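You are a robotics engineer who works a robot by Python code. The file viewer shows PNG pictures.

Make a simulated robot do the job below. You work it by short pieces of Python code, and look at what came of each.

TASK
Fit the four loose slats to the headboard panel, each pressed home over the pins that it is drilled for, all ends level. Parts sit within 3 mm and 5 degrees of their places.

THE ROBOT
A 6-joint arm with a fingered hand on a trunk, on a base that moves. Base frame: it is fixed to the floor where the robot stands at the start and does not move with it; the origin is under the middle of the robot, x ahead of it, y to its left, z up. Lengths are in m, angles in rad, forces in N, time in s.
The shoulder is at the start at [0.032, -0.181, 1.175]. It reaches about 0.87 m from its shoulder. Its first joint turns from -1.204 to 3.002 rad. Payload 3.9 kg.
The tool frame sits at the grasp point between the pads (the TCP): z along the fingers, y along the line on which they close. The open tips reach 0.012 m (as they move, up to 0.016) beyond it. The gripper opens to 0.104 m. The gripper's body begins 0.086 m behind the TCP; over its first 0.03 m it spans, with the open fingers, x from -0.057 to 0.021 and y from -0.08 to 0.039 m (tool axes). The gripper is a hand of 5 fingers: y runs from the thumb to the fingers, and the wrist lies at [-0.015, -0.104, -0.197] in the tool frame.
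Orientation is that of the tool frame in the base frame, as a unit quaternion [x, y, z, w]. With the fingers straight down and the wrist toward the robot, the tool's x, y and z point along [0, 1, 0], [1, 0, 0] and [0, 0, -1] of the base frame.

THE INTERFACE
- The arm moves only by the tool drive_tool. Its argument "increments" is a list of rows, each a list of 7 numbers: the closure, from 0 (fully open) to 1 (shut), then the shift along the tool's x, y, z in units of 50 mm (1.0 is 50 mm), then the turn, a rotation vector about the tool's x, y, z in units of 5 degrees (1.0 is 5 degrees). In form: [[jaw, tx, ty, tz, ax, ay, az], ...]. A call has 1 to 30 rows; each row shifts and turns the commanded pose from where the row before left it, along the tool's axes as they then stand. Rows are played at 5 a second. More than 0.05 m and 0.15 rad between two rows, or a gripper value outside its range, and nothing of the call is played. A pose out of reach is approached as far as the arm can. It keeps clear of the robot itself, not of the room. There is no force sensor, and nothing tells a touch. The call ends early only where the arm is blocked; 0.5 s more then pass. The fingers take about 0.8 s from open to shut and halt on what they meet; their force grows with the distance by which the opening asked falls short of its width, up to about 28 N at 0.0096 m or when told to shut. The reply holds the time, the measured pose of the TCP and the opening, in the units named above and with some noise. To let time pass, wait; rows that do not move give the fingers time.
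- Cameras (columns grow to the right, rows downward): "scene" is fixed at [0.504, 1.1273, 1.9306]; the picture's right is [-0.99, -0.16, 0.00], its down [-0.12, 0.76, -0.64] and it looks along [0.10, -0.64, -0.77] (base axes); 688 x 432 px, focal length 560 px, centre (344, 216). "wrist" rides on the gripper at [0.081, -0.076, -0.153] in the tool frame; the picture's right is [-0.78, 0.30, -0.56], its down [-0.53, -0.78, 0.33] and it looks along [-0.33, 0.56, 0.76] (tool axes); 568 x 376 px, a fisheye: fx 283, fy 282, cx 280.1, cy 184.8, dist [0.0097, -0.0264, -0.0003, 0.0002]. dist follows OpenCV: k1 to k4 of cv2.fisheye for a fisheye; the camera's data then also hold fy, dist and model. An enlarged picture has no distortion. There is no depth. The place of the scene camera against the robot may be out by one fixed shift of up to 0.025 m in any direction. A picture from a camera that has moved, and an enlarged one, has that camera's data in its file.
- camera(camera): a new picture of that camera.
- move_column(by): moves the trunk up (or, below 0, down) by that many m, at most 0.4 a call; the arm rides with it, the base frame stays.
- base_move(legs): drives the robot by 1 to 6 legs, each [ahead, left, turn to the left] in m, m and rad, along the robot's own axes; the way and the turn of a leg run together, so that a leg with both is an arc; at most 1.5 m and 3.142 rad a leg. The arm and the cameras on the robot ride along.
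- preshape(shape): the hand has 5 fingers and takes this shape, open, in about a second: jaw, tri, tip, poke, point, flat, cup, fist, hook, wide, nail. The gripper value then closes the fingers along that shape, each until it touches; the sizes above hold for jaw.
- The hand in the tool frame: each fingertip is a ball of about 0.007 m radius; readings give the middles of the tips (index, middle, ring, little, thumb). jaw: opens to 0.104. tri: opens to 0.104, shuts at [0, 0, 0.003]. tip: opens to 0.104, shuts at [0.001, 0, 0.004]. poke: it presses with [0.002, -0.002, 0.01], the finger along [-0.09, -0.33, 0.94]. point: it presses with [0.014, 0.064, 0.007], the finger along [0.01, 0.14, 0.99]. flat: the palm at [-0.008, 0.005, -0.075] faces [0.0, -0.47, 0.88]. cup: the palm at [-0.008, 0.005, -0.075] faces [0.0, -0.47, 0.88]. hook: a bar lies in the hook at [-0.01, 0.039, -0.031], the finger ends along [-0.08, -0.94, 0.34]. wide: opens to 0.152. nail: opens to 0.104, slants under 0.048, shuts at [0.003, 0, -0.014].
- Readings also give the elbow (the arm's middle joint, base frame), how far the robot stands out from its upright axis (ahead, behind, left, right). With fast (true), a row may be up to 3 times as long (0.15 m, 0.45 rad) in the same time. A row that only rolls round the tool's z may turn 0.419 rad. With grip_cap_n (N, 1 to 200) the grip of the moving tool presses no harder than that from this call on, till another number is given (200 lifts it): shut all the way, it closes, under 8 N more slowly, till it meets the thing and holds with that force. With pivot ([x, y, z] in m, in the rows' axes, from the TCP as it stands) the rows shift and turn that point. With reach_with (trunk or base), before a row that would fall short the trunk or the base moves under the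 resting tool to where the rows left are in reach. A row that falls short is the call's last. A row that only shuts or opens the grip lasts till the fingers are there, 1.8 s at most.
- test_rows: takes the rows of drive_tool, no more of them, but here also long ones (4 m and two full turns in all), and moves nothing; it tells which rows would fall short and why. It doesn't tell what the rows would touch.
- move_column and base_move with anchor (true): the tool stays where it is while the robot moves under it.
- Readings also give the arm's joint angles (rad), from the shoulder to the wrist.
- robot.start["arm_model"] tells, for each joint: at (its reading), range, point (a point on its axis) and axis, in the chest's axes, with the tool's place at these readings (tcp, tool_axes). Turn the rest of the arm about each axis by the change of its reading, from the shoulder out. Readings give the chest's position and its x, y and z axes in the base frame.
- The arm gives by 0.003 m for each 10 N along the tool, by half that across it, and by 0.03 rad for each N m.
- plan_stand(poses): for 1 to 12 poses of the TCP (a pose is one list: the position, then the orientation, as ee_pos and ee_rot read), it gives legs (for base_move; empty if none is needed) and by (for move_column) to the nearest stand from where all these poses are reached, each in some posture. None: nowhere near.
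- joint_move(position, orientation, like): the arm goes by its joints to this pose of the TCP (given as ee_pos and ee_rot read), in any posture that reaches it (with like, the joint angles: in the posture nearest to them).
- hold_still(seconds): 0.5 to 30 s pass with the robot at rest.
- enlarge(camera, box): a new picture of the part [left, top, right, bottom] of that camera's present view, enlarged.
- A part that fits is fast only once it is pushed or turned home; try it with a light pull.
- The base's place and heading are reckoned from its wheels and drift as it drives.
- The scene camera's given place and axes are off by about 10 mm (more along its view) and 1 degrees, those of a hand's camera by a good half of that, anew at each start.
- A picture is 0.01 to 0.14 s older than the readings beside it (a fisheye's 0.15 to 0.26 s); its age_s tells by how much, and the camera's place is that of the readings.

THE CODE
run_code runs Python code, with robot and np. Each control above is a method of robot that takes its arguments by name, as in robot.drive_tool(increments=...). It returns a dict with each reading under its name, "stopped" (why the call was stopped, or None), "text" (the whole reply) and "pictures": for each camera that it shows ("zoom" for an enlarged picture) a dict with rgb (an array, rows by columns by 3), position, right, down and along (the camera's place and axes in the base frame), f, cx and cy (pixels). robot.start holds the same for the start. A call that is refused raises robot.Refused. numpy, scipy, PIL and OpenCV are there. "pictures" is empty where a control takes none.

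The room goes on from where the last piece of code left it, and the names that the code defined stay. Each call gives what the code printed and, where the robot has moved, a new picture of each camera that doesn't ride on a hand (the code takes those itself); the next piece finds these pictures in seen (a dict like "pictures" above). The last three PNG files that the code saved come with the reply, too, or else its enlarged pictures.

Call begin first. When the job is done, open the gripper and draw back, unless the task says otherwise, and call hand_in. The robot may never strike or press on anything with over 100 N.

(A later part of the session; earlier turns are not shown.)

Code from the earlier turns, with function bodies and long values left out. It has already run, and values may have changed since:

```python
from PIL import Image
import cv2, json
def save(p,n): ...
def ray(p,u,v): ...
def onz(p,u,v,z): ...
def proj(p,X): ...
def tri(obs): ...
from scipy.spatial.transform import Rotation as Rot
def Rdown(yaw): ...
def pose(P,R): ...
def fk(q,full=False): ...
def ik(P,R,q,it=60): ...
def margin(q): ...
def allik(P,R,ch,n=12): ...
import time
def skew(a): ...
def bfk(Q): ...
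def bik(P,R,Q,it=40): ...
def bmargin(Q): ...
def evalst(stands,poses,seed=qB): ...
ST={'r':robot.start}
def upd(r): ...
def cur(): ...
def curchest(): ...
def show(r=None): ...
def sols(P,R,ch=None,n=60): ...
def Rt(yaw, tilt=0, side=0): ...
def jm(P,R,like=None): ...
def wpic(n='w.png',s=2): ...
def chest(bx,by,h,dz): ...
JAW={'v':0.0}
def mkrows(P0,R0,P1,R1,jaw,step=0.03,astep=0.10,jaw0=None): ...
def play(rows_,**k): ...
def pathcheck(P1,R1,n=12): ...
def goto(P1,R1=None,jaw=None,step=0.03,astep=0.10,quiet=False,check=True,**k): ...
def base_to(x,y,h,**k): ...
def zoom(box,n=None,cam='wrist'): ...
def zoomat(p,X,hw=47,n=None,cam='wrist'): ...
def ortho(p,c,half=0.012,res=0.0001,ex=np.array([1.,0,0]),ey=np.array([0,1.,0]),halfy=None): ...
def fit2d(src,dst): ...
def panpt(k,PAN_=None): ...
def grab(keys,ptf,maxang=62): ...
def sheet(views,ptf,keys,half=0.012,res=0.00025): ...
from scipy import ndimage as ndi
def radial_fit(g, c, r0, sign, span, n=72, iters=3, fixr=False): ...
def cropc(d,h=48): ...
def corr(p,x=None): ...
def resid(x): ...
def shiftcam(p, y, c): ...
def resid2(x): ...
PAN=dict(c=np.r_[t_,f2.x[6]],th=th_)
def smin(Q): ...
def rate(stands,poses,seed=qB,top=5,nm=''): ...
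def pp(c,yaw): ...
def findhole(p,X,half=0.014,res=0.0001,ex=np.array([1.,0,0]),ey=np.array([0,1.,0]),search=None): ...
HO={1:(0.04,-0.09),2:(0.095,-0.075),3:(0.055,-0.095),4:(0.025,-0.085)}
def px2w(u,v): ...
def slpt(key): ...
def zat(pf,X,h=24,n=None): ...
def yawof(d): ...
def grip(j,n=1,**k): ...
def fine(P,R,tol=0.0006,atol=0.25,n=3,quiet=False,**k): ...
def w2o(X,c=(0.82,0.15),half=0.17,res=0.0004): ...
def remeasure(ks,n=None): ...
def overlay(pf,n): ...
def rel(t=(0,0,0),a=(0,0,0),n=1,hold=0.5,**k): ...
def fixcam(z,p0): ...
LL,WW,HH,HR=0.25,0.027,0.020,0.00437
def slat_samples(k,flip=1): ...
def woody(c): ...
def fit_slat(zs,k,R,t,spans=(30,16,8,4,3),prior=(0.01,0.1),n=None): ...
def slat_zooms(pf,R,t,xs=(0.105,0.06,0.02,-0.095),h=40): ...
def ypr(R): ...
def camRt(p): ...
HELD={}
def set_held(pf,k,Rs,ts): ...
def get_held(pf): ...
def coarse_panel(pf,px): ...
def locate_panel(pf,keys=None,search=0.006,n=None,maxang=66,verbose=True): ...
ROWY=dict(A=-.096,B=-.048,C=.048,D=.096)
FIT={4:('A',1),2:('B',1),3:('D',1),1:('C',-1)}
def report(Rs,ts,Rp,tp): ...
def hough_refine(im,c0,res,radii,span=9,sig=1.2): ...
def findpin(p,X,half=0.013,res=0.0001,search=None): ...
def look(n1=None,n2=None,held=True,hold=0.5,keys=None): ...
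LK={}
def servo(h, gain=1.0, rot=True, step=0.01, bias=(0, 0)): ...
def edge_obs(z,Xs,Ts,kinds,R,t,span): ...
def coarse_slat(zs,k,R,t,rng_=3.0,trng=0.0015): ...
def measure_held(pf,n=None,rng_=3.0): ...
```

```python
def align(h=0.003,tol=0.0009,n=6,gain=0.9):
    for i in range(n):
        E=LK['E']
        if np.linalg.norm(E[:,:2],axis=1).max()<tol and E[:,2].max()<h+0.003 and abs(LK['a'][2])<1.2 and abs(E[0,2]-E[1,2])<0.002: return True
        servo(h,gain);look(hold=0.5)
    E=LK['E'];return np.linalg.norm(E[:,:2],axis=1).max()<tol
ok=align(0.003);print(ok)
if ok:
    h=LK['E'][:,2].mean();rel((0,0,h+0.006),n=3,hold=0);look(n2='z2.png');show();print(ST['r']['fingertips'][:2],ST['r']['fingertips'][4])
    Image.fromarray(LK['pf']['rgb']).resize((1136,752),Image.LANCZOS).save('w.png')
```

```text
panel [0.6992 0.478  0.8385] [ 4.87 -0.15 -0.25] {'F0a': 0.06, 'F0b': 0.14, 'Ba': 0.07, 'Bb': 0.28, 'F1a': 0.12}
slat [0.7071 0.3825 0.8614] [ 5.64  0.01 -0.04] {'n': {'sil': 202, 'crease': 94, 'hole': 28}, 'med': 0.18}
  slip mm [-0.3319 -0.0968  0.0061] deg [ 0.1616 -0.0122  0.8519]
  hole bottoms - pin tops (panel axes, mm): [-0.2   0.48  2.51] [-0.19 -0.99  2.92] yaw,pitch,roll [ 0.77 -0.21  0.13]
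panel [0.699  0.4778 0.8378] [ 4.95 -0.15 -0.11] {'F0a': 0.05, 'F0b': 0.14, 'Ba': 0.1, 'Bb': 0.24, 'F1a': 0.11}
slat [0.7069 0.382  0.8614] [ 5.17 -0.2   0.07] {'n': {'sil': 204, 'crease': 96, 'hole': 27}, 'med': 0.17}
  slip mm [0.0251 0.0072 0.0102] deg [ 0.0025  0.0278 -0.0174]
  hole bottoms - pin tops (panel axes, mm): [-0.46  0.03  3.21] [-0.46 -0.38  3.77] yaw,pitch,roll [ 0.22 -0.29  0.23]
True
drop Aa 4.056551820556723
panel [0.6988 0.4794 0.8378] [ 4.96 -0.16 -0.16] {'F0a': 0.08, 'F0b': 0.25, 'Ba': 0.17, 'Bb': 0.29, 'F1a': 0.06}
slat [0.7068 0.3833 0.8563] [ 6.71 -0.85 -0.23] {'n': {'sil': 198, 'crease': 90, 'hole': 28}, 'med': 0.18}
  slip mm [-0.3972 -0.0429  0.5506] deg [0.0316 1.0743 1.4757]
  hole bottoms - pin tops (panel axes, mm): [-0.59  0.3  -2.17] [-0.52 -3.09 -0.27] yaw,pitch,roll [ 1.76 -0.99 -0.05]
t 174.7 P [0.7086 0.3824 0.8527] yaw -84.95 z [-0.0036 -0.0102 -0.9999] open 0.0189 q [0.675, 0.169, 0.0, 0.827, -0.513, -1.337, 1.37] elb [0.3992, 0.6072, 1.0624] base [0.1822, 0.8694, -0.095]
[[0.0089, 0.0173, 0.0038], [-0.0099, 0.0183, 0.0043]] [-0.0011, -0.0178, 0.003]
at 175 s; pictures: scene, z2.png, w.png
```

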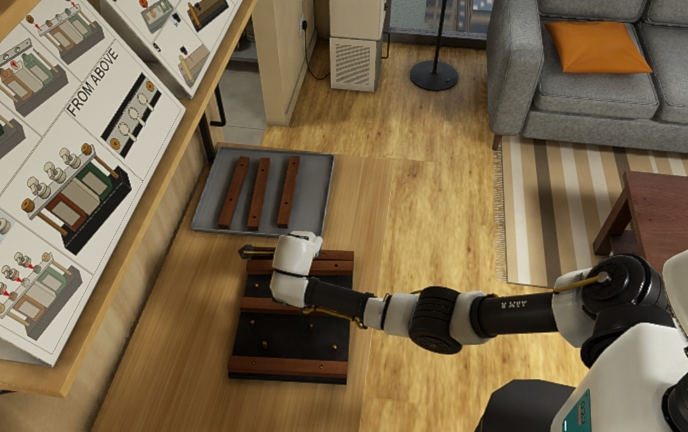

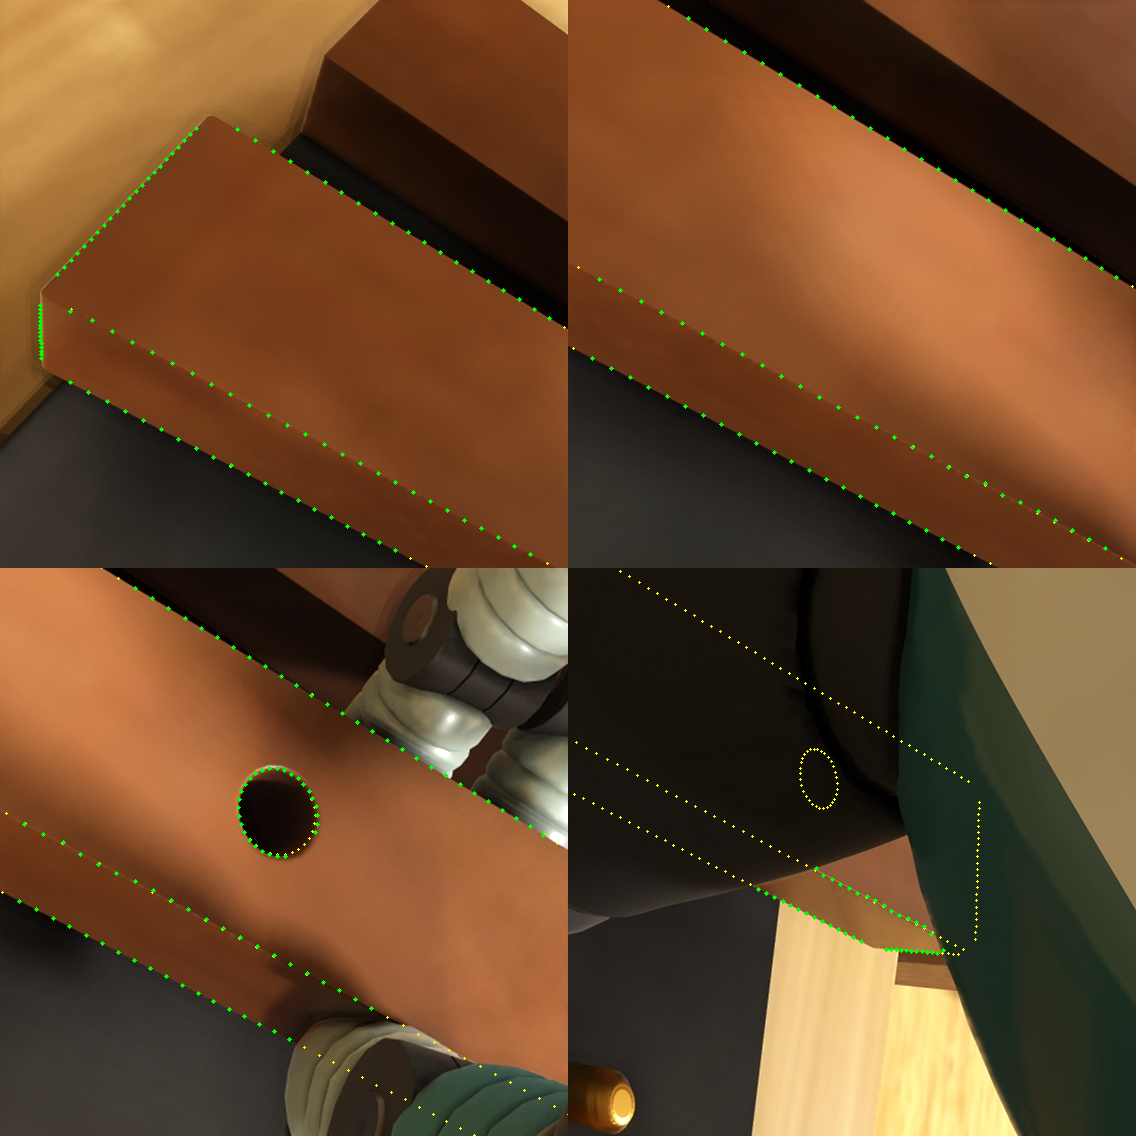

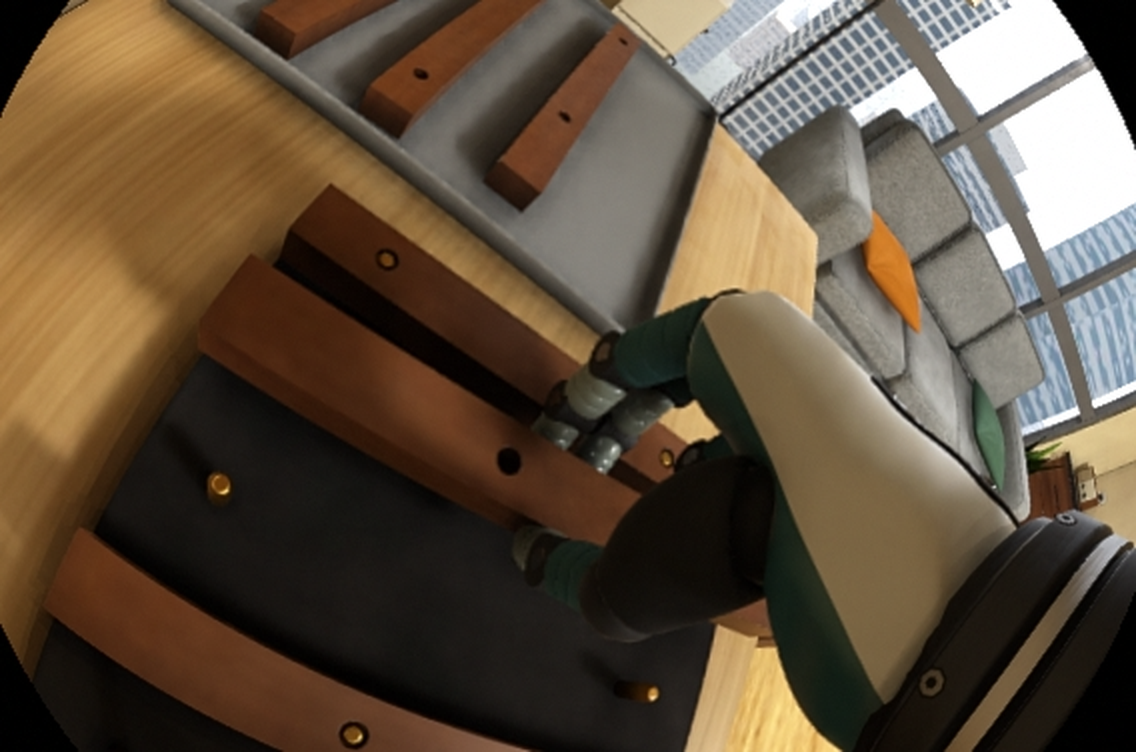

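```python
rel((0,0,-0.002),(0,0,1.8),n=2,hold=0,pivot=[0.025,0,0.014]);look();show()
```

```text
drop Aa 4.173765553354819
panel [0.6991 0.4788 0.8382] [ 4.9  -0.12 -0.17] {'F0a': 0.13, 'F0b': 0.27, 'Ba': 0.06, 'Bb': 0.2}
slat [0.707  0.3829 0.8565] [ 6.33 -0.92 -0.56] {'n': {'sil': 197, 'crease': 85, 'hole': 28}, 'med': 0.17}
  slip mm [-0.2124 -0.1821 -0.1438] deg [-0.0215  0.2365  1.301 ]
  hole bottoms - pin tops (panel axes, mm): [-0.6   0.22 -2.37] [-0.55 -2.53 -0.29] yaw,pitch,roll [ 1.43 -1.08 -0.42]
t 175.9 P [0.7089 0.3828 0.8527] yaw -86.45 z [ 0.0005 -0.016  -0.9999] open 0.0189 q [0.682, 0.164, 0.0, 0.817, -0.527, -1.347, 1.401] elb [0.4028, 0.6058, 1.063] base [0.1822, 0.8693, -0.095]
at 176 s; pictures: scene, 692_zoom.png, 693_zoom.png, 694_zoom.png
```

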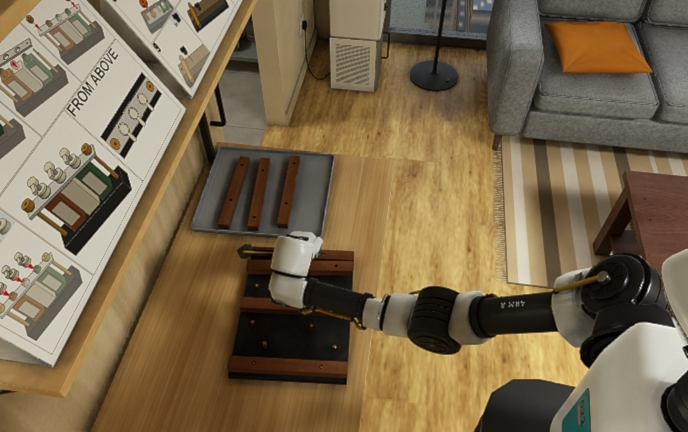

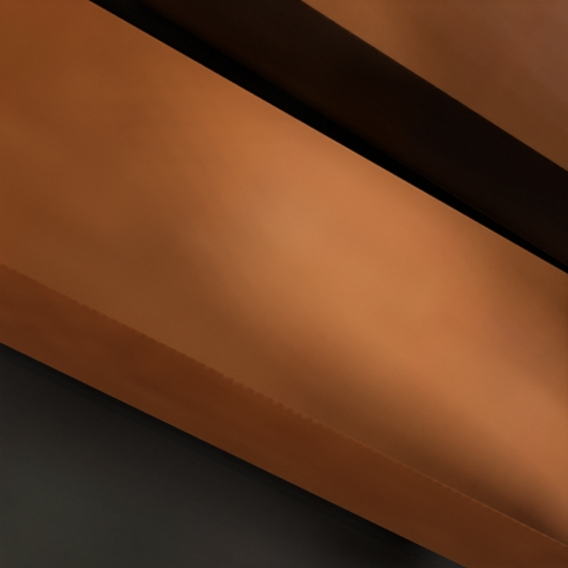

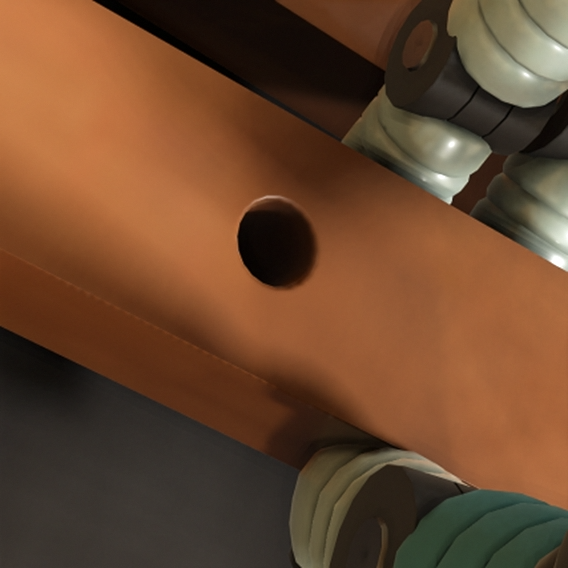

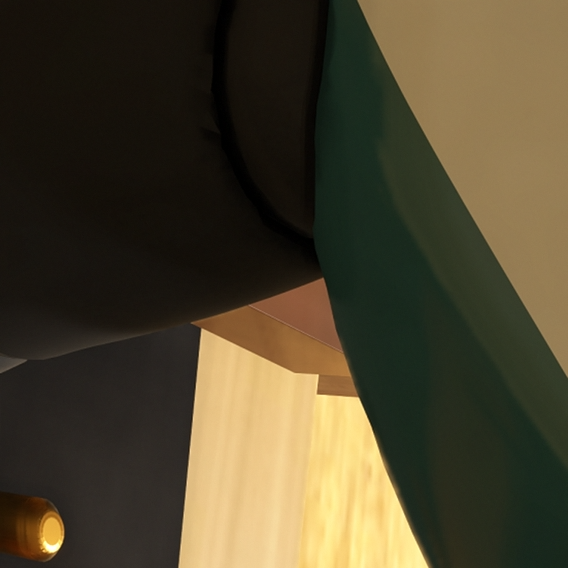

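```python
def quiet_imgs():
    Image.fromarray(LK['pf']['rgb']).save('w.png')
rel((0,0,-0.0015),(0,0,1.5),n=2,hold=0,pivot=[0.025,0,0.014]);look();show();quiet_imgs()
```

```text
panel [0.699  0.4771 0.8392] [ 4.87 -0.1  -0.17] {'F0a': 0.14, 'F0b': 0.31, 'Ba': 0.06, 'Bb': 0.23}
slat [0.7062 0.3819 0.8567] [ 5.04  1.58 -0.41] {'n': {'sil': 203, 'crease': 86, 'hole': 27}, 'med': 0.15}
  slip mm [-0.2461 -0.1154 -0.4166] deg [-0.1695 -2.4034  0.3293]
  hole bottoms - pin tops (panel axes, mm): [-0.37  0.49 -2.04] [-0.34  0.17 -4.75] yaw,pitch,roll [ 0.16  1.41 -0.3 ]
t 177.0 P [0.709  0.3845 0.8515] yaw -88.05 z [ 0.0022 -0.01   -0.9999] open 0.0189 q [0.688, 0.161, 0.0, 0.808, -0.529, -1.363, 1.426] elb [0.403, 0.6063, 1.0658] base [0.1822, 0.8693, -0.095]
at 177 s; pictures: scene, w.png
```

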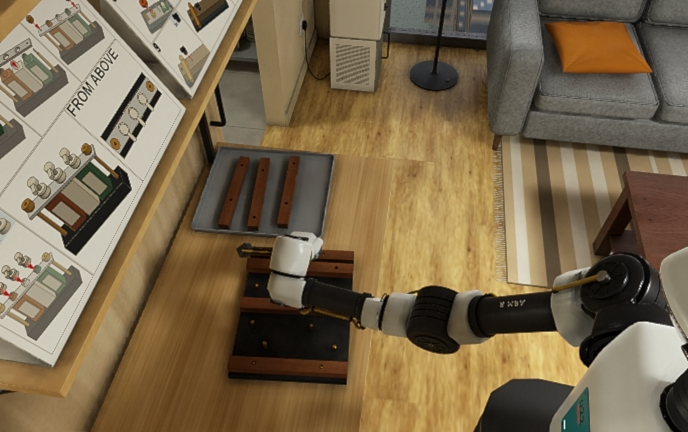

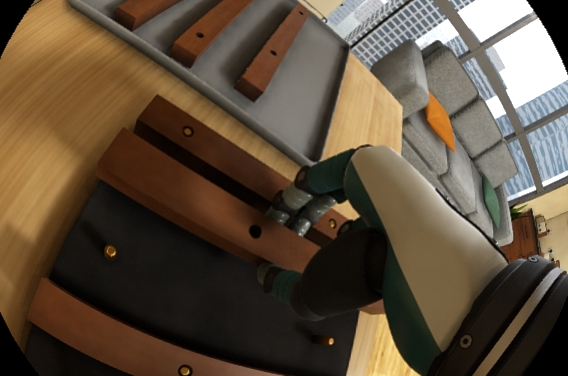

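```python
KEYS=['F0a','F0b','Ba','Bb','F1a','F1b']
rel((0.0006,0.0008,0.005),n=3,hold=0);look(keys=KEYS);show();quiet_imgs()
```

```text
panel [0.6986 0.476  0.838 ] [ 4.79 -0.15 -0.08] {'F0a': 0.01, 'F0b': 0.24, 'Ba': 0.13, 'Bb': 0.3}
slat [0.7066 0.3805 0.8516] [ 4.75 -0.91 -0.27] {'n': {'sil': 199, 'crease': 84, 'hole': 27}, 'med': 0.17}
  slip mm [ 0.7784 -0.0607 -0.0619] deg [ 0.2578  2.382  -0.2937]
  hole bottoms - pin tops (panel axes, mm): [-0.39  0.11 -7.09] [-0.37  0.17 -5.21] yaw,pitch,roll [-0.04 -0.98 -0.11]
t 178.5 P [0.7084 0.3853 0.8484] yaw -88.05 z [ 0.0022 -0.012  -0.9999] open 0.0185 q [0.689, 0.161, 0.0, 0.794, -0.531, -1.349, 1.433] elb [0.403, 0.6063, 1.0658] base [0.1822, 0.8693, -0.095]
at 178 s; pictures: scene, w.png
```

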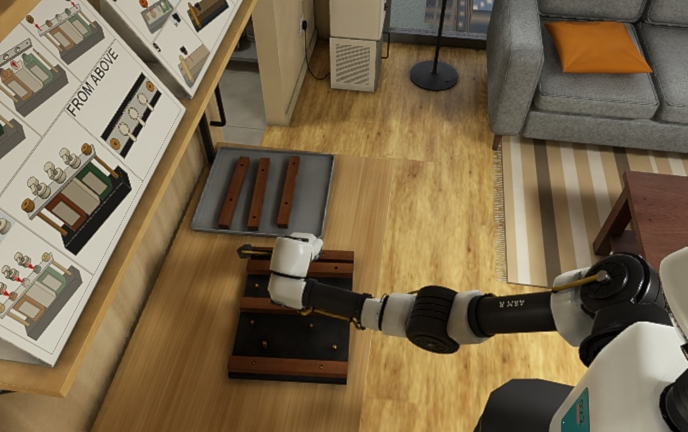

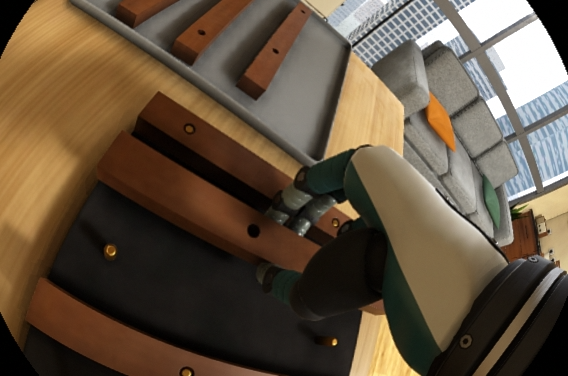

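```python
rel((0.0003,0,0.004),(0,0,0),n=2,hold=0);look(keys=KEYS);show();quiet_imgs()
```

```text
panel [0.6984 0.4773 0.8386] [ 4.85 -0.14 -0.04] {'F0a': 0.01, 'F0b': 0.23, 'Ba': 0.12, 'Bb': 0.28}
slat [0.7064 0.3818 0.8475] [ 4.85 -1.05 -0.14] {'n': {'sil': 198, 'crease': 86, 'hole': 26}, 'med': 0.14}
  slip mm [-0.0878  0.0749 -0.001 ] deg [0.058  0.1    0.0223]
  hole bottoms - pin tops (panel axes, mm): [ -0.39   0.2  -11.83] [-0.37  0.2  -9.76] yaw,pitch,roll [-0.   -1.08 -0.  ]
t 179.7 P [0.709  0.3833 0.8429] yaw -88.05 z [ 0.0002 -0.01   -1.    ] open 0.0185 q [0.696, 0.161, 0.0, 0.764, -0.534, -1.333, 1.443] elb [0.4062, 0.6094, 1.0675] base [0.1821, 0.8694, -0.095]
at 180 s; pictures: scene, w.png
```

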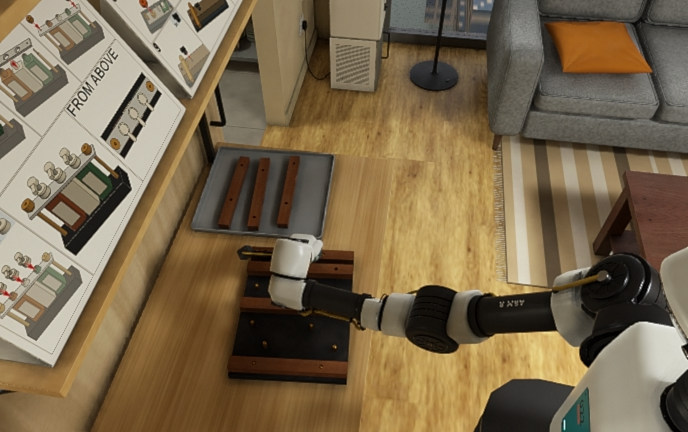

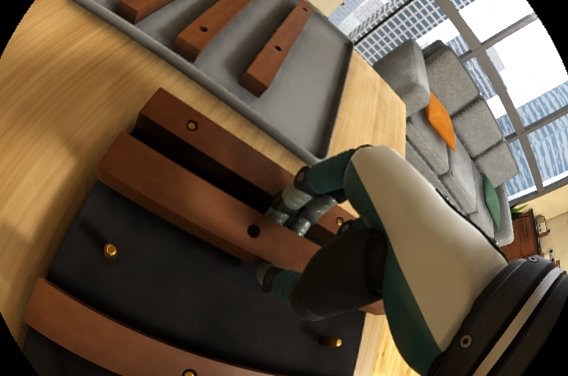

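```python
def measure_placed(pf,k,Rp,tp,depth,n=None,xs=(0.105,0.06,0.02,-0.095)):
    row,sg=FIT[k];best=None
    R0_=Rp@Rot.from_euler('z',0 if sg>0 else np.pi).as_matrix();t0_=tp+Rp@[0,ROWY[row],HH-depth]
    zs=slat_zooms(pf,R0_,t0_,xs=xs,h=48);Xs,Ts,kinds=slat_samples(k)
    # only height and pitch are free on the pins: coarse search over both
    def cnt(dz,p):
        R=R0_@Rot.from_euler('y',p,degrees=True).as_matrix();t=t0_+[0,0,dz];s=0
        for z,(gx,gy,wd) in zip(zs,pre):
            Xw=Xs@R.T+t;uv=proj(z,Xw);tg=proj(z,Xw+(Ts@R.T)*0.001)-uv;tg/=np.linalg.norm(tg,axis=1,keepdims=True)
            uv=np.round(uv).astype(int);m=((uv>=0)&(uv<568)).all(1);u,v=uv[m].T;tg=tg[m]
            a=np.linalg.norm(-gx[v,u]*tg[:,1:]+gy[v,u]*tg[:,:1],axis=1);b=np.linalg.norm(gx[v,u]*tg[:,:1]+gy[v,u]*tg[:,1:],axis=1)
            s+=(np.sqrt(np.clip(a-2*b-0.1,0,6))*wd[v,u]).sum()
        return s,R,t
    pre=[]
    for z in zs:
        fb=cv2.GaussianBlur(z['rgb'].astype(np.float32),(0,0),3);pre.append((cv2.Sobel(fb,-1,1,0,ksize=3)/8,cv2.Sobel(fb,-1,0,1,ksize=3)/8,ndi.maximum_filter(woody(fb),11)>0.11))
    s,R,t=max((cnt(dz,p) for dz in np.arange(depth-0.022,depth-0.004,0.0005) for p in np.arange(-3,3.1,0.5)),key=lambda a:a[0])
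    R,t,info=fit_slat(zs,k,R,t,spans=(10,6,4,3),n=n)
    E=[Rp.T@(t+R@[h,0,0]-tp)-[sg*h,ROWY[row],0] for h in HO[k]]
    print('slat',k,'hole tops - pin tops mm',np.round(E[0]*1000,2),np.round(E[1]*1000,2),'ypr',np.round(ypr(R0_.T@R),2),info);return np.array(E)
grip(0.76);grip(0.67)
rel((0,0,-0.025),n=4);show()
pf=wpic();Rp,tp,_=locate_panel(pf,KEYS);E=measure_placed(pf,4,Rp,tp,0.015,'z2.png')
```

```text
open 0.0274 [[0.0099, 0.0212, 0.0041], [-0.0099, 0.0225, 0.0059], [-0.0252, -0.0044, -0.0658], [-0.0371, -0.0062, -0.0707], [-0.0013, -0.0202, 0.0029]]
open 0.0355 [[0.0085, 0.0239, 0.0044], [-0.0084, 0.0245, 0.0041], [-0.0249, -0.0053, -0.0568], [-0.0354, -0.0077, -0.0628], [-0.0002, -0.0256, 0.0023]]
t 183.6 P [0.7084 0.3853 0.8665] yaw -88.28 z [-0.0019 -0.008  -1.    ] open 0.0353 q [0.689, 0.162, 0.0, 0.857, -0.52, -1.408, 1.398] elb [0.4031, 0.6058, 1.0664] base [0.1822, 0.8694, -0.095]
panel [0.6986 0.4786 0.8376] [ 4.92  0.08 -0.3 ] {'F0a': 0.16, 'F0b': 0.12, 'Ba': 0.21, 'Bb': 0.21, 'F1a': 0.04}
slat 4 hole tops - pin tops mm [-0.3   0.13 -0.14] [-0.3   0.11  0.28] ypr [ 0.01 -0.22 -0.22] {'n': {'sil': 265, 'crease': 99, 'hole': 50}, 'med': 0.2}
at 184 s; pictures: scene, w.png, z2.png
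```

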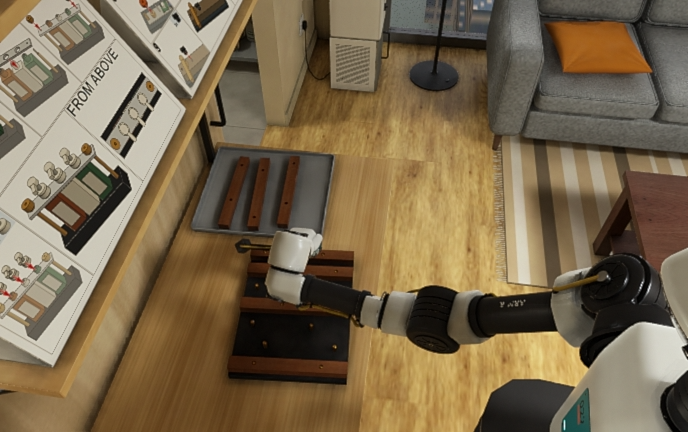

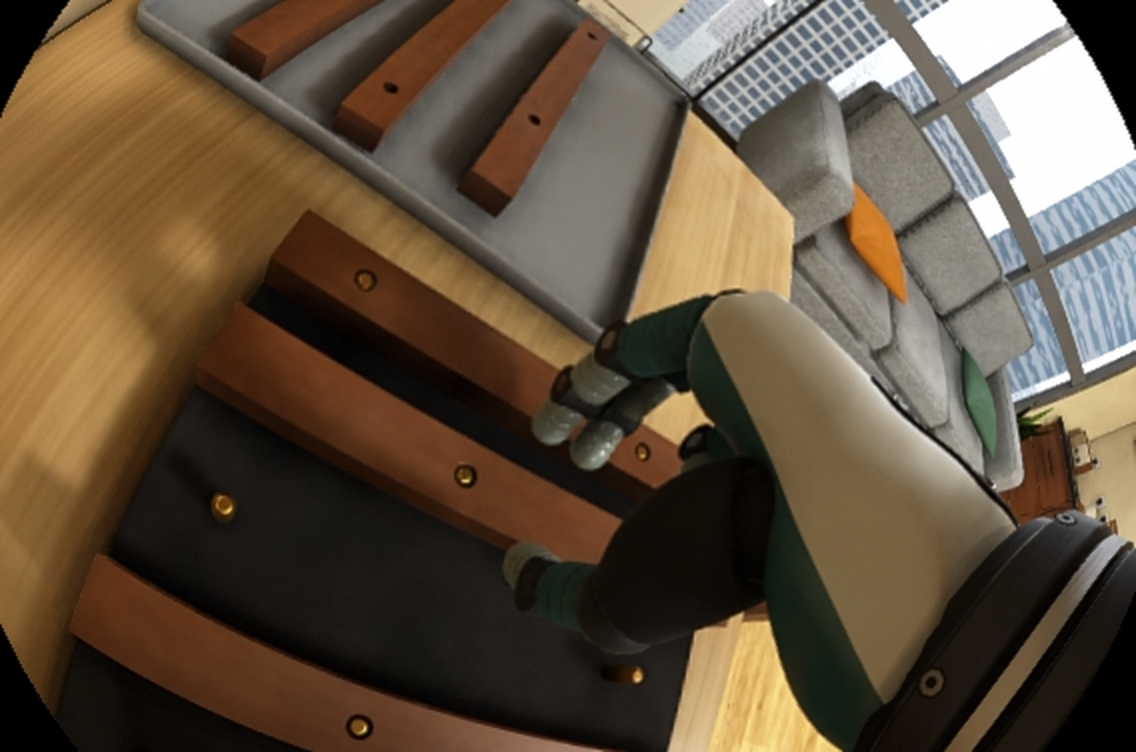

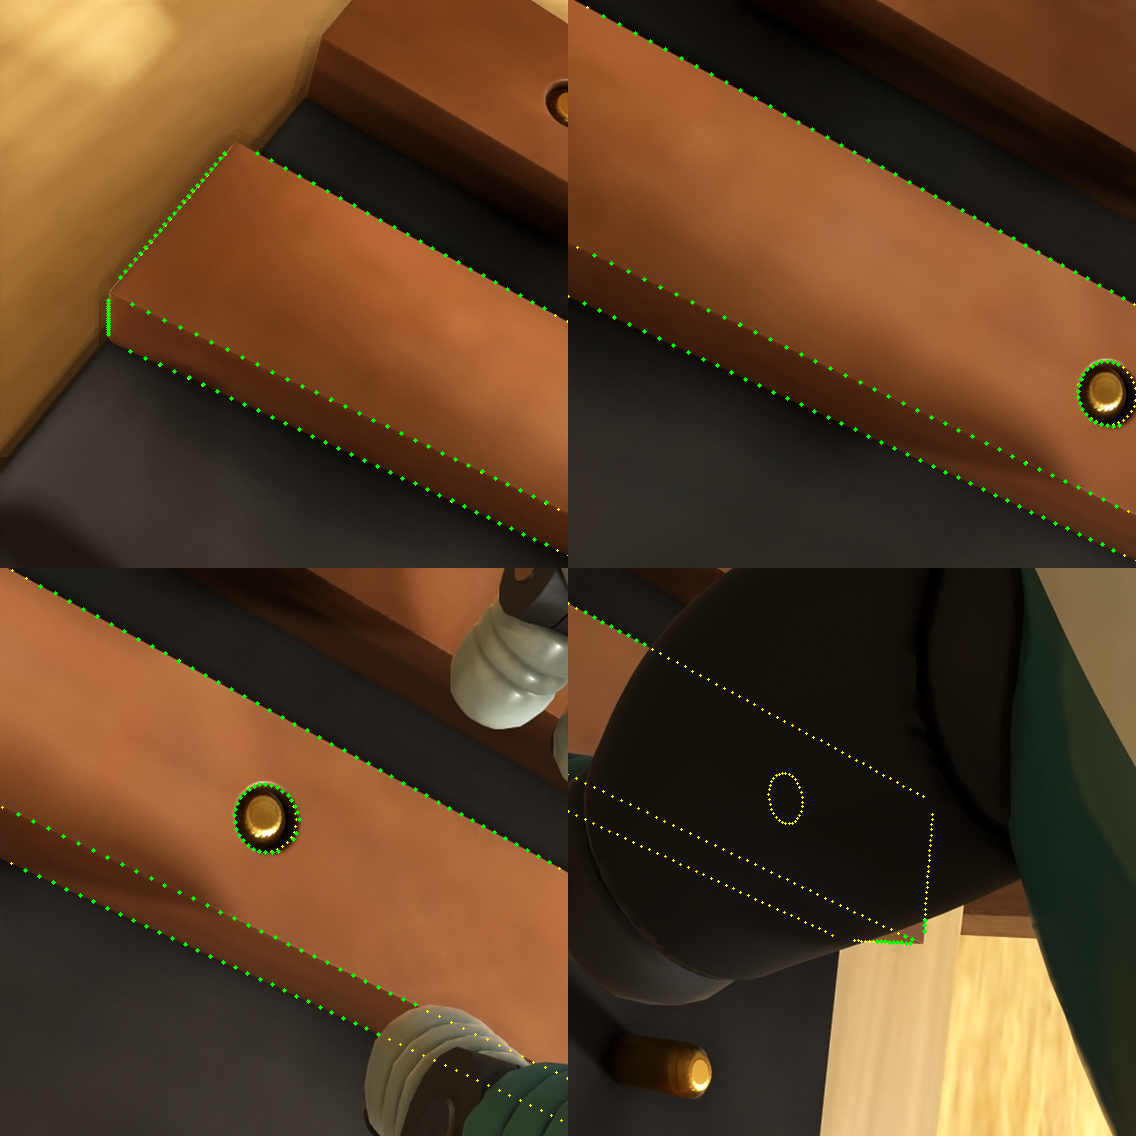

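```python
Rr=Rt(np.degrees(PAN['th'])-90)
goto(panpt((0,-0.096))+[0,0,0.05],Rr)
upd(robot.preshape(shape='tip'));grip(0.66)
goto(panpt((-0.01,-0.096+0.002))+[0,0,0.015],Rr,step=0.012)
for i in range(4):
    rel((0,0,0.004));show();print(ST['r']['fingertips'][0],ST['r']['fingertips'][4])
pf=wpic()
```

```text
t 184.2 P [0.7066 0.3831 0.8878] yaw -85.19 z [-0.004  -0.0002 -1.    ] open 0.0353 q [0.672, 0.18, 0.0, 0.963, -0.48, -1.452, 1.304] elb [0.3969, 0.6042, 1.0618] base [0.1822, 0.8694, -0.095]
open 0.0343 [[0.0001, 0.025, 0.0034], [-0.0087, -0.0045, -0.0472], [-0.0242, -0.0071, -0.055], [-0.0363, -0.0079, -0.0616], [0.0, -0.026, 0.0025]]
t 188.0 P [0.6963 0.3834 0.8518] yaw -85.19 z [-0.004  -0.0002 -1.    ] open 0.0347 q [0.627, 0.18, 0.0, 0.918, -0.483, -1.379, 1.351] elb [0.3891, 0.604, 1.0516] base [0.1822, 0.8694, -0.095]
t 189.0 P [0.6967 0.3823 0.8487] yaw -85.19 z [-0.004  -0.0002 -1.    ] open 0.0347 q [0.627, 0.18, 0.0, 0.906, -0.485, -1.368, 1.358] elb [0.3876, 0.6014, 1.0524] base [0.1822, 0.8694, -0.095]
[0.0001, 0.025, 0.0034] [0.0, -0.026, 0.0025]
t 190.1 P [0.6964 0.3825 0.8445] yaw -85.19 z [-0.004  -0.0002 -1.    ] open 0.0347 q [0.63, 0.178, 0.0, 0.887, -0.487, -1.354, 1.365] elb [0.3859, 0.6046, 1.0532] base [0.1822, 0.8694, -0.095]
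[0.0001, 0.025, 0.0034] [0.0, -0.026, 0.0025]
t 191.2 P [0.697  0.3836 0.8424] yaw -85.19 z [-0.004  -0.0002 -1.    ] open 0.0347 q [0.628, 0.176, 0.0, 0.88, -0.49, -1.347, 1.37] elb [0.3862, 0.6035, 1.0547] base [0.1822, 0.8694, -0.095]
[0.0001, 0.025, 0.0034] [0.0, -0.026, 0.0025]
t 192.2 P [0.6963 0.3838 0.8375] yaw -85.19 z [-0.004  -0.0002 -1.    ] open 0.0347 q [0.628, 0.175, 0.0, 0.866, -0.494, -1.337, 1.379] elb [0.3862, 0.6035, 1.0547] base [0.1822, 0.8694, -0.095]
[0.0001, 0.025, 0.0034] [0.0, -0.026, 0.0025]
at 192 s; pictures: scene, w.png
```

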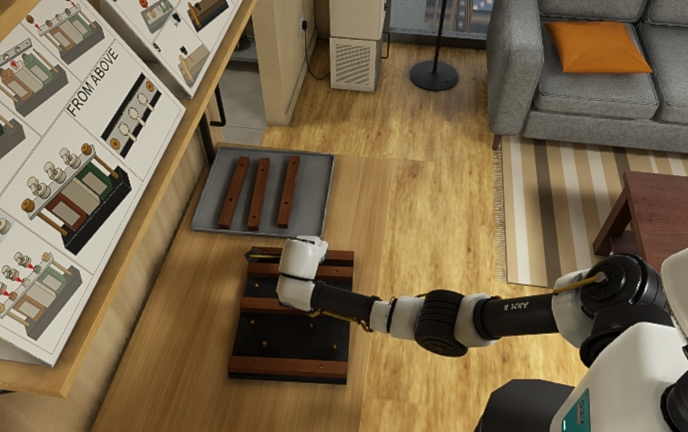

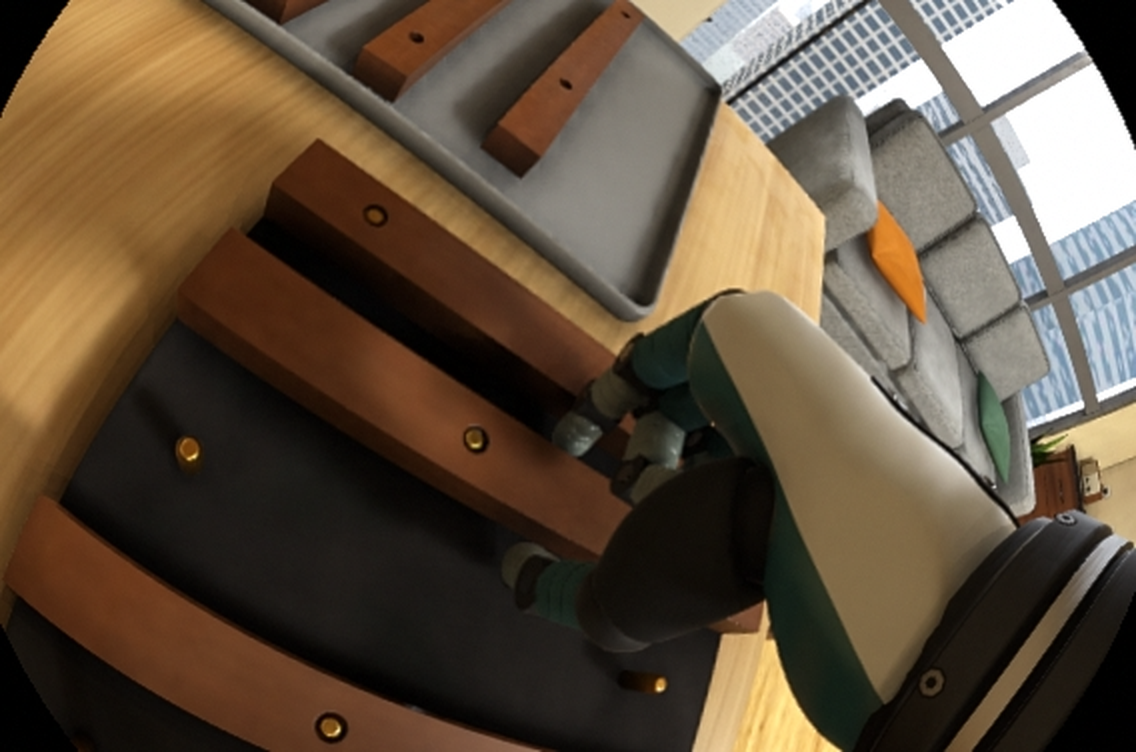

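```python
rel((0,0.001,0.0015));grip(1.0,grip_cap_n=4);show()
rel((0,0,-0.006),n=3);show();print(ST['r']['fingertips'][0],ST['r']['fingertips'][4])
pf=wpic();Rp,tp,_=locate_panel(pf,KEYS);E=measure_placed(pf,4,Rp,tp,0.018)
```

```text
open 0.023 [[-0.0007, 0.0176, 0.0041], [-0.0092, -0.0038, -0.0518], [-0.0246, -0.007, -0.0603], [-0.0364, -0.0084, -0.0659], [0.0, -0.0195, 0.0033]]
t 194.5 P [0.6968 0.3826 0.836 ] yaw -85.19 z [-0.004  -0.0002 -1.    ] open 0.023 q [0.63, 0.176, 0.0, 0.859, -0.494, -1.33, 1.381] elb [0.3862, 0.6035, 1.0547] base [0.1822, 0.8693, -0.095]
t 196.0 P [0.6968 0.3815 0.8408] yaw -85.19 z [-0.004  -0.0002 -1.    ] open 0.0235 q [0.627, 0.178, 0.0, 0.885, -0.49, -1.349, 1.37] elb [0.3876, 0.6051, 1.0547] base [0.1822, 0.8694, -0.095]
[-0.0007, 0.0176, 0.0041] [0.0, -0.0195, 0.0033]
panel [0.7003 0.4786 0.8384] [ 4.84 -0.02 -0.12] {'F0a': 0.13, 'Ba': 0.12, 'Bb': 0.09, 'F1a': 0.05}
slat 4 hole tops - pin tops mm [0.61 0.12 3.72] [0.7  0.11 8.33] ypr [ 0.01 -2.41 -0.21] {'n': {'sil': 231, 'crease': 107, 'hole': 34}, 'med': 0.12}
at 196 s; pictures: scene, w.png
```

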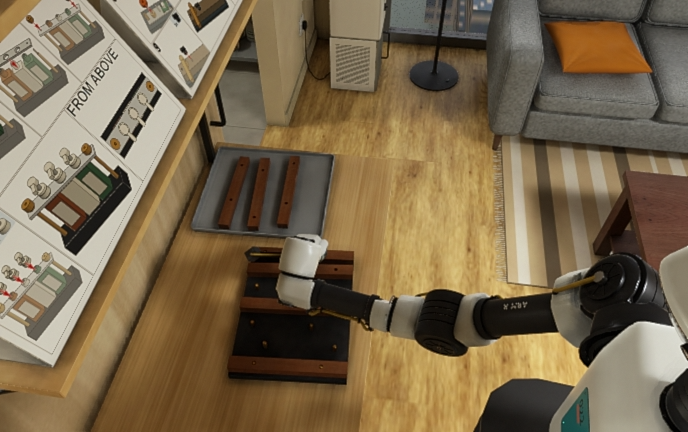

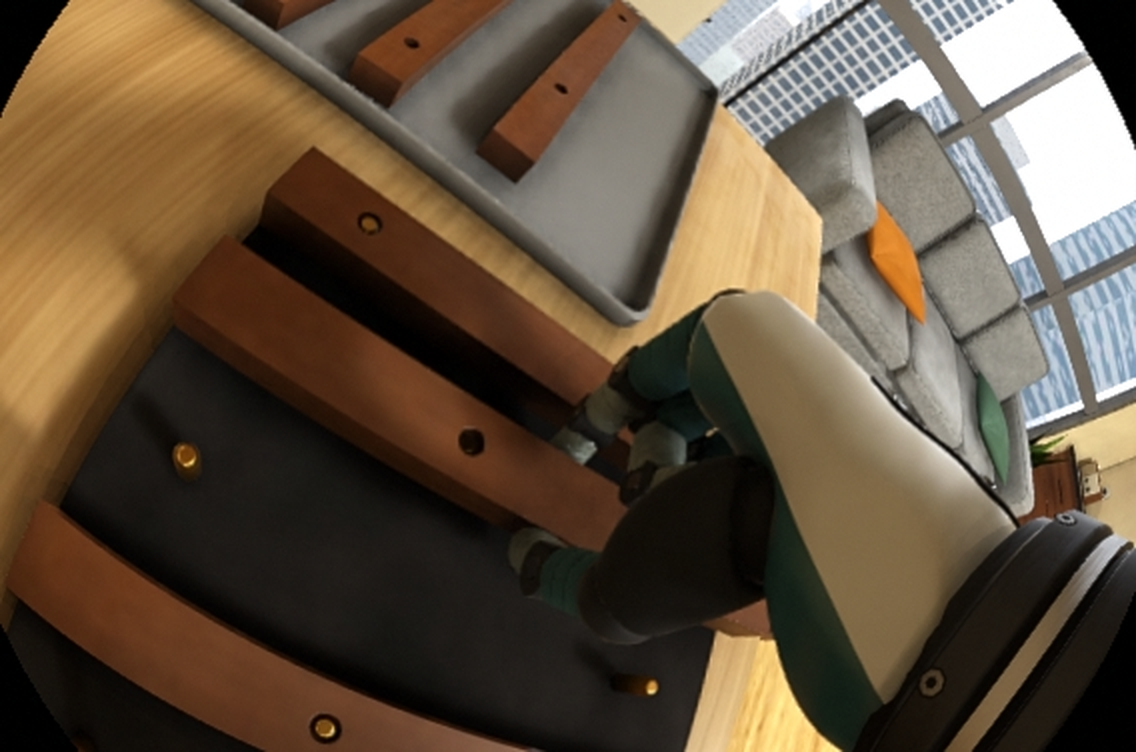

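```python
rel((0,0,0.006),n=3);grip(0.66,grip_cap_n=200);rel((0,0,-0.05),n=5)
r=upd(robot.preshape(shape='poke'));print(r['fingertips'],r['opening']);JAW['v']=0.0
pf=wpic();Rp,tp,_=locate_panel(pf,KEYS);E=measure_placed(pf,4,Rp,tp,0.018)
z=zoom([230,200,360,300],'z2.png','scene')
```

```text
open 0.0371 [[0.0001, 0.0235, 0.002], [-0.0091, -0.0041, -0.0507], [-0.0245, -0.0071, -0.0586], [-0.0362, -0.0072, -0.065], [0.0001, -0.0244, 0.0029]]
[[0.0024, 0.0015, 0.0038], [-0.0098, -0.0039, -0.0427], [-0.0247, -0.0072, -0.0496], [-0.0375, -0.0079, -0.057], [0.0127, -0.0004, -0.0359]] 0.0
panel [0.7009 0.4781 0.8388] [ 4.9  -0.08 -0.05] {'F0a': 0.08, 'Ba': 0.14, 'F1a': 0.09}
slat 4 hole tops - pin tops mm [-0.21  0.28 -0.19] [-0.21  0.27 -0.26] ypr [ 0.01  0.03 -0.22] {'n': {'sil': 349, 'crease': 162, 'hole': 95}, 'med': 0.12}
at 203 s; pictures: scene, w.png, z2.png
```

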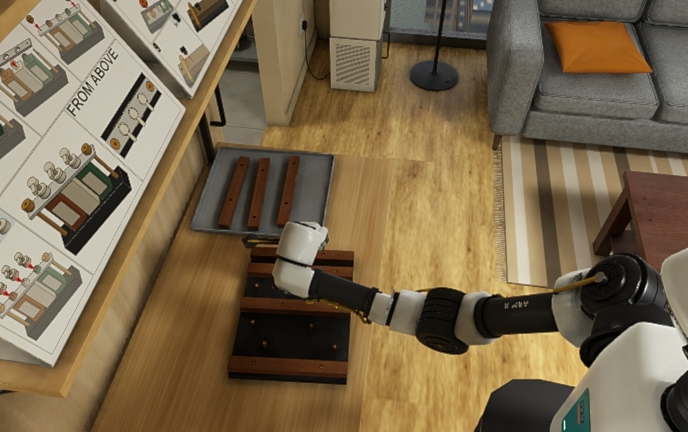

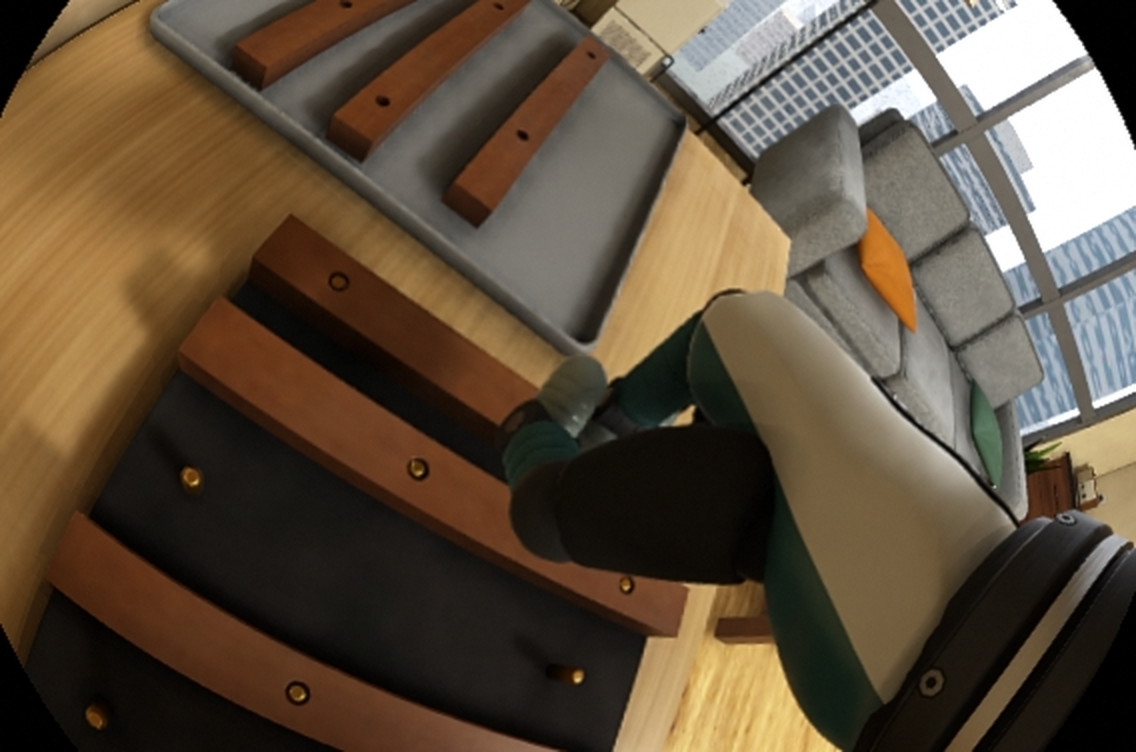

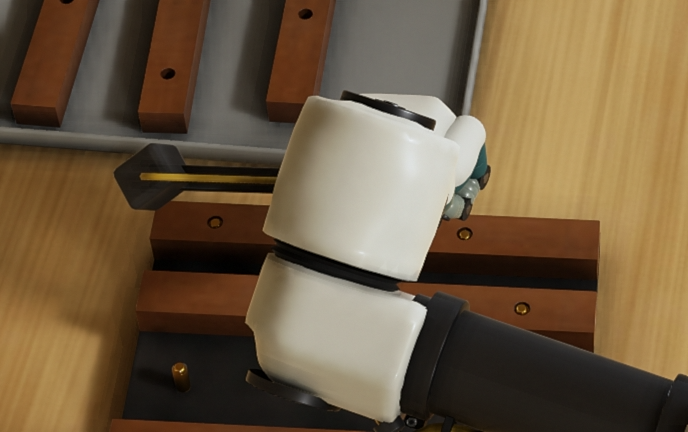

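```python
def press(px,py,R,over=0.015,log=True,stepz=0.003):
    tipv=np.array(ST['r']['fingertips'][0]);X=panpt((px,py))
    Pt=X+[0,0,0.007]-R@tipv
    goto(Pt+[0,0,0.025],R,quiet=True);goto(Pt+[0,0,0.006],R,quiet=True,step=0.01);upd(robot.hold_still(seconds=0.5))
    P0,R0=cur();dn=R0.T@[0,0,-1.];h=P0[2]-Pt[2];tot=0;n=int(round((h+over)/stepz))
    for i in range(n):
        r=rel(dn*stepz,hold=0);tot+=stepz;P,Rm=cur();tp_=P+Rm@np.array(ST['r']['fingertips'][0])
        if log or i==n-1: print('  over %.1f'%((tot-h)*1000),'dP',np.round((P-Pt)*1000,1),'tilt',np.round(np.degrees(Rot.from_matrix(R0.T@Rm).as_rotvec()),2),'tip',ST['r']['fingertips'][0],'tipw',np.round((tp_-X)*1000,1))
        if r.get('stopped'): break
    upd(robot.hold_still(seconds=0.8));P,Rm=cur();print('  held dP',np.round((P-Pt)*1000,1),'tilt',np.round(np.degrees(Rot.from_matrix(R0.T@Rm).as_rotvec()),2),'tip',ST['r']['fingertips'][0])
    pfp=wpic('z1.png',1)
    rel(-dn*(tot+0.012),n=6);show()
press(0.025-0.012,-0.096,Rr,0.012)
```

```text
over -2.2 dP [ 2.  -0.8  2.2] tilt [0. 0. 0.] tip [0.0015, 0.0008, 0.0026] tipw [ 1.  -0.2 10.4]
  over 0.8 dP [ 2.9 -0.9  1.8] tilt [-0.23 -0.01  0.  ] tip [0.0018, -0.0002, 0.0033] tipw [2.2 0.7 9.3]
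  over 3.8 dP [ 0.5 -1.4  2.5] tilt [-0.46  0.1   0.23] tip [0.0032, 0.0006, 0.003] tipw [ 1.2 -0.5 10.3]
  over 6.8 dP [ 0.8 -1.8  2.3] tilt [-0.7   0.31  0.12] tip [0.0017, -0.0011, 0.0021] tipw [-0.1  0.7 11. ]
  over 9.8 dP [ 1.3 -2.   1.2] tilt [-0.71  0.54  0.  ] tip [0.003, -0.0014, 0.0012] tipw [ 1.7  0.9 10.8]
  over 12.8 dP [ 1.3 -2.4  1.6] tilt [-0.83  0.65  0.12] tip [0.0034, -0.0008, 0.0021] tipw [ 2.1 -0.  10.3]
  held dP [ 1.3 -2.3  1.6] tilt [-0.83  0.65  0.12] tip [0.0034, -0.0008, 0.0021]
t 211.7 P [0.7202 0.3848 0.8661] yaw -85.19 z [-0.004  -0.0002 -1.    ] open 0.0 q [0.726, 0.164, 0.0, 0.796, -0.511, -1.356, 1.361] elb [0.4117, 0.6057, 1.0762] base [0.1821, 0.8694, -0.095]
at 212 s; pictures: scene, z1.png
```

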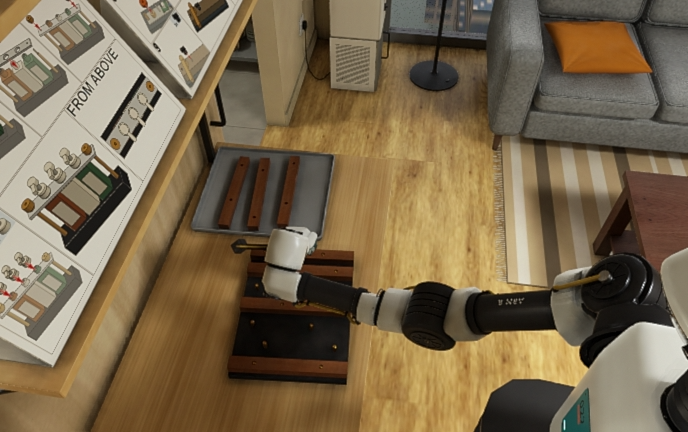

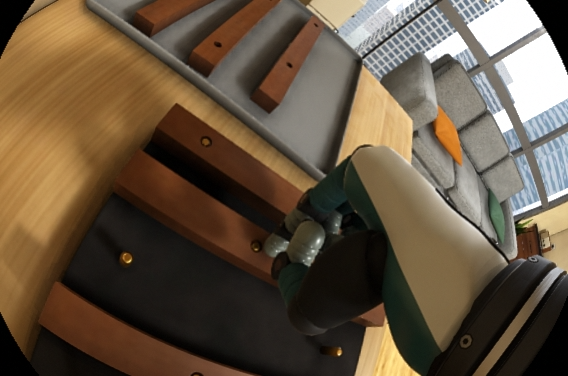

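```python
press(-0.085+0.012,-0.096,Rr,0.008)
goto(panpt((-0.01,-0.096))+[0,0,0.05],Rr);upd(robot.hold_still(seconds=0.5))
pf=wpic();Rp,tp,_=locate_panel(pf,KEYS);E=measure_placed(pf,4,Rp,tp,0.018)
```

```text
over -2.4 dP [0.7 1.7 3.3] tilt [-0.11 -0.   -0.  ] tip [0.0015, -0.0013, 0.0032] tipw [ 0.7  1.7 10.3]
  over 0.6 dP [1.6 0.7 0.8] tilt [-0.11 -0.   -0.  ] tip [0.0015, -0.0013, 0.0032] tipw [1.6 0.7 7.8]
  over 3.6 dP [1.8 1.2 1.1] tilt [-0.24  0.22 -0.  ] tip [0.0021, 0.0001, 0.0032] tipw [ 2.5 -0.2  8.1]
  over 6.6 dP [1.6 0.3 0.3] tilt [-0.47  0.32 -0.11] tip [0.0033, -0.0017, 0.0016] tipw [3.3 0.8 8.9]
  held dP [1.7 0.3 0.3] tilt [-0.36  0.33 -0.11] tip [0.0033, -0.0017, 0.0016]
t 219.6 P [0.6387 0.3754 0.8687] yaw -85.19 z [-0.0022  0.0039 -1.    ] open 0.0 q [0.424, 0.246, 0.0, 1.283, -0.398, -1.531, 1.288] elb [0.3285, 0.5879, 1.0201] base [0.1821, 0.8694, -0.095]
t 220.8 P [0.7003 0.3817 0.8878] yaw -84.61 z [-0.0019 -0.0021 -1.    ] open 0.0 q [0.639, 0.187, 0.0, 1.014, -0.475, -1.463, 1.292] elb [0.3889, 0.6009, 1.0556] base [0.1822, 0.8694, -0.095]
panel [0.6983 0.4781 0.8388] [ 4.84  0.01 -0.02] {'F0a': 0.05, 'Ba': 0.11, 'F1a': 0.08}
slat 4 hole tops - pin tops mm [ 0.14 -0.21  0.01] [ 0.14 -0.26 -0.11] ypr [ 0.03  0.06 -0.22] {'n': {'sil': 283, 'crease': 125, 'hole': 64}, 'med': 0.11}
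at 221 s; pictures: scene, z1.png, w.png
```

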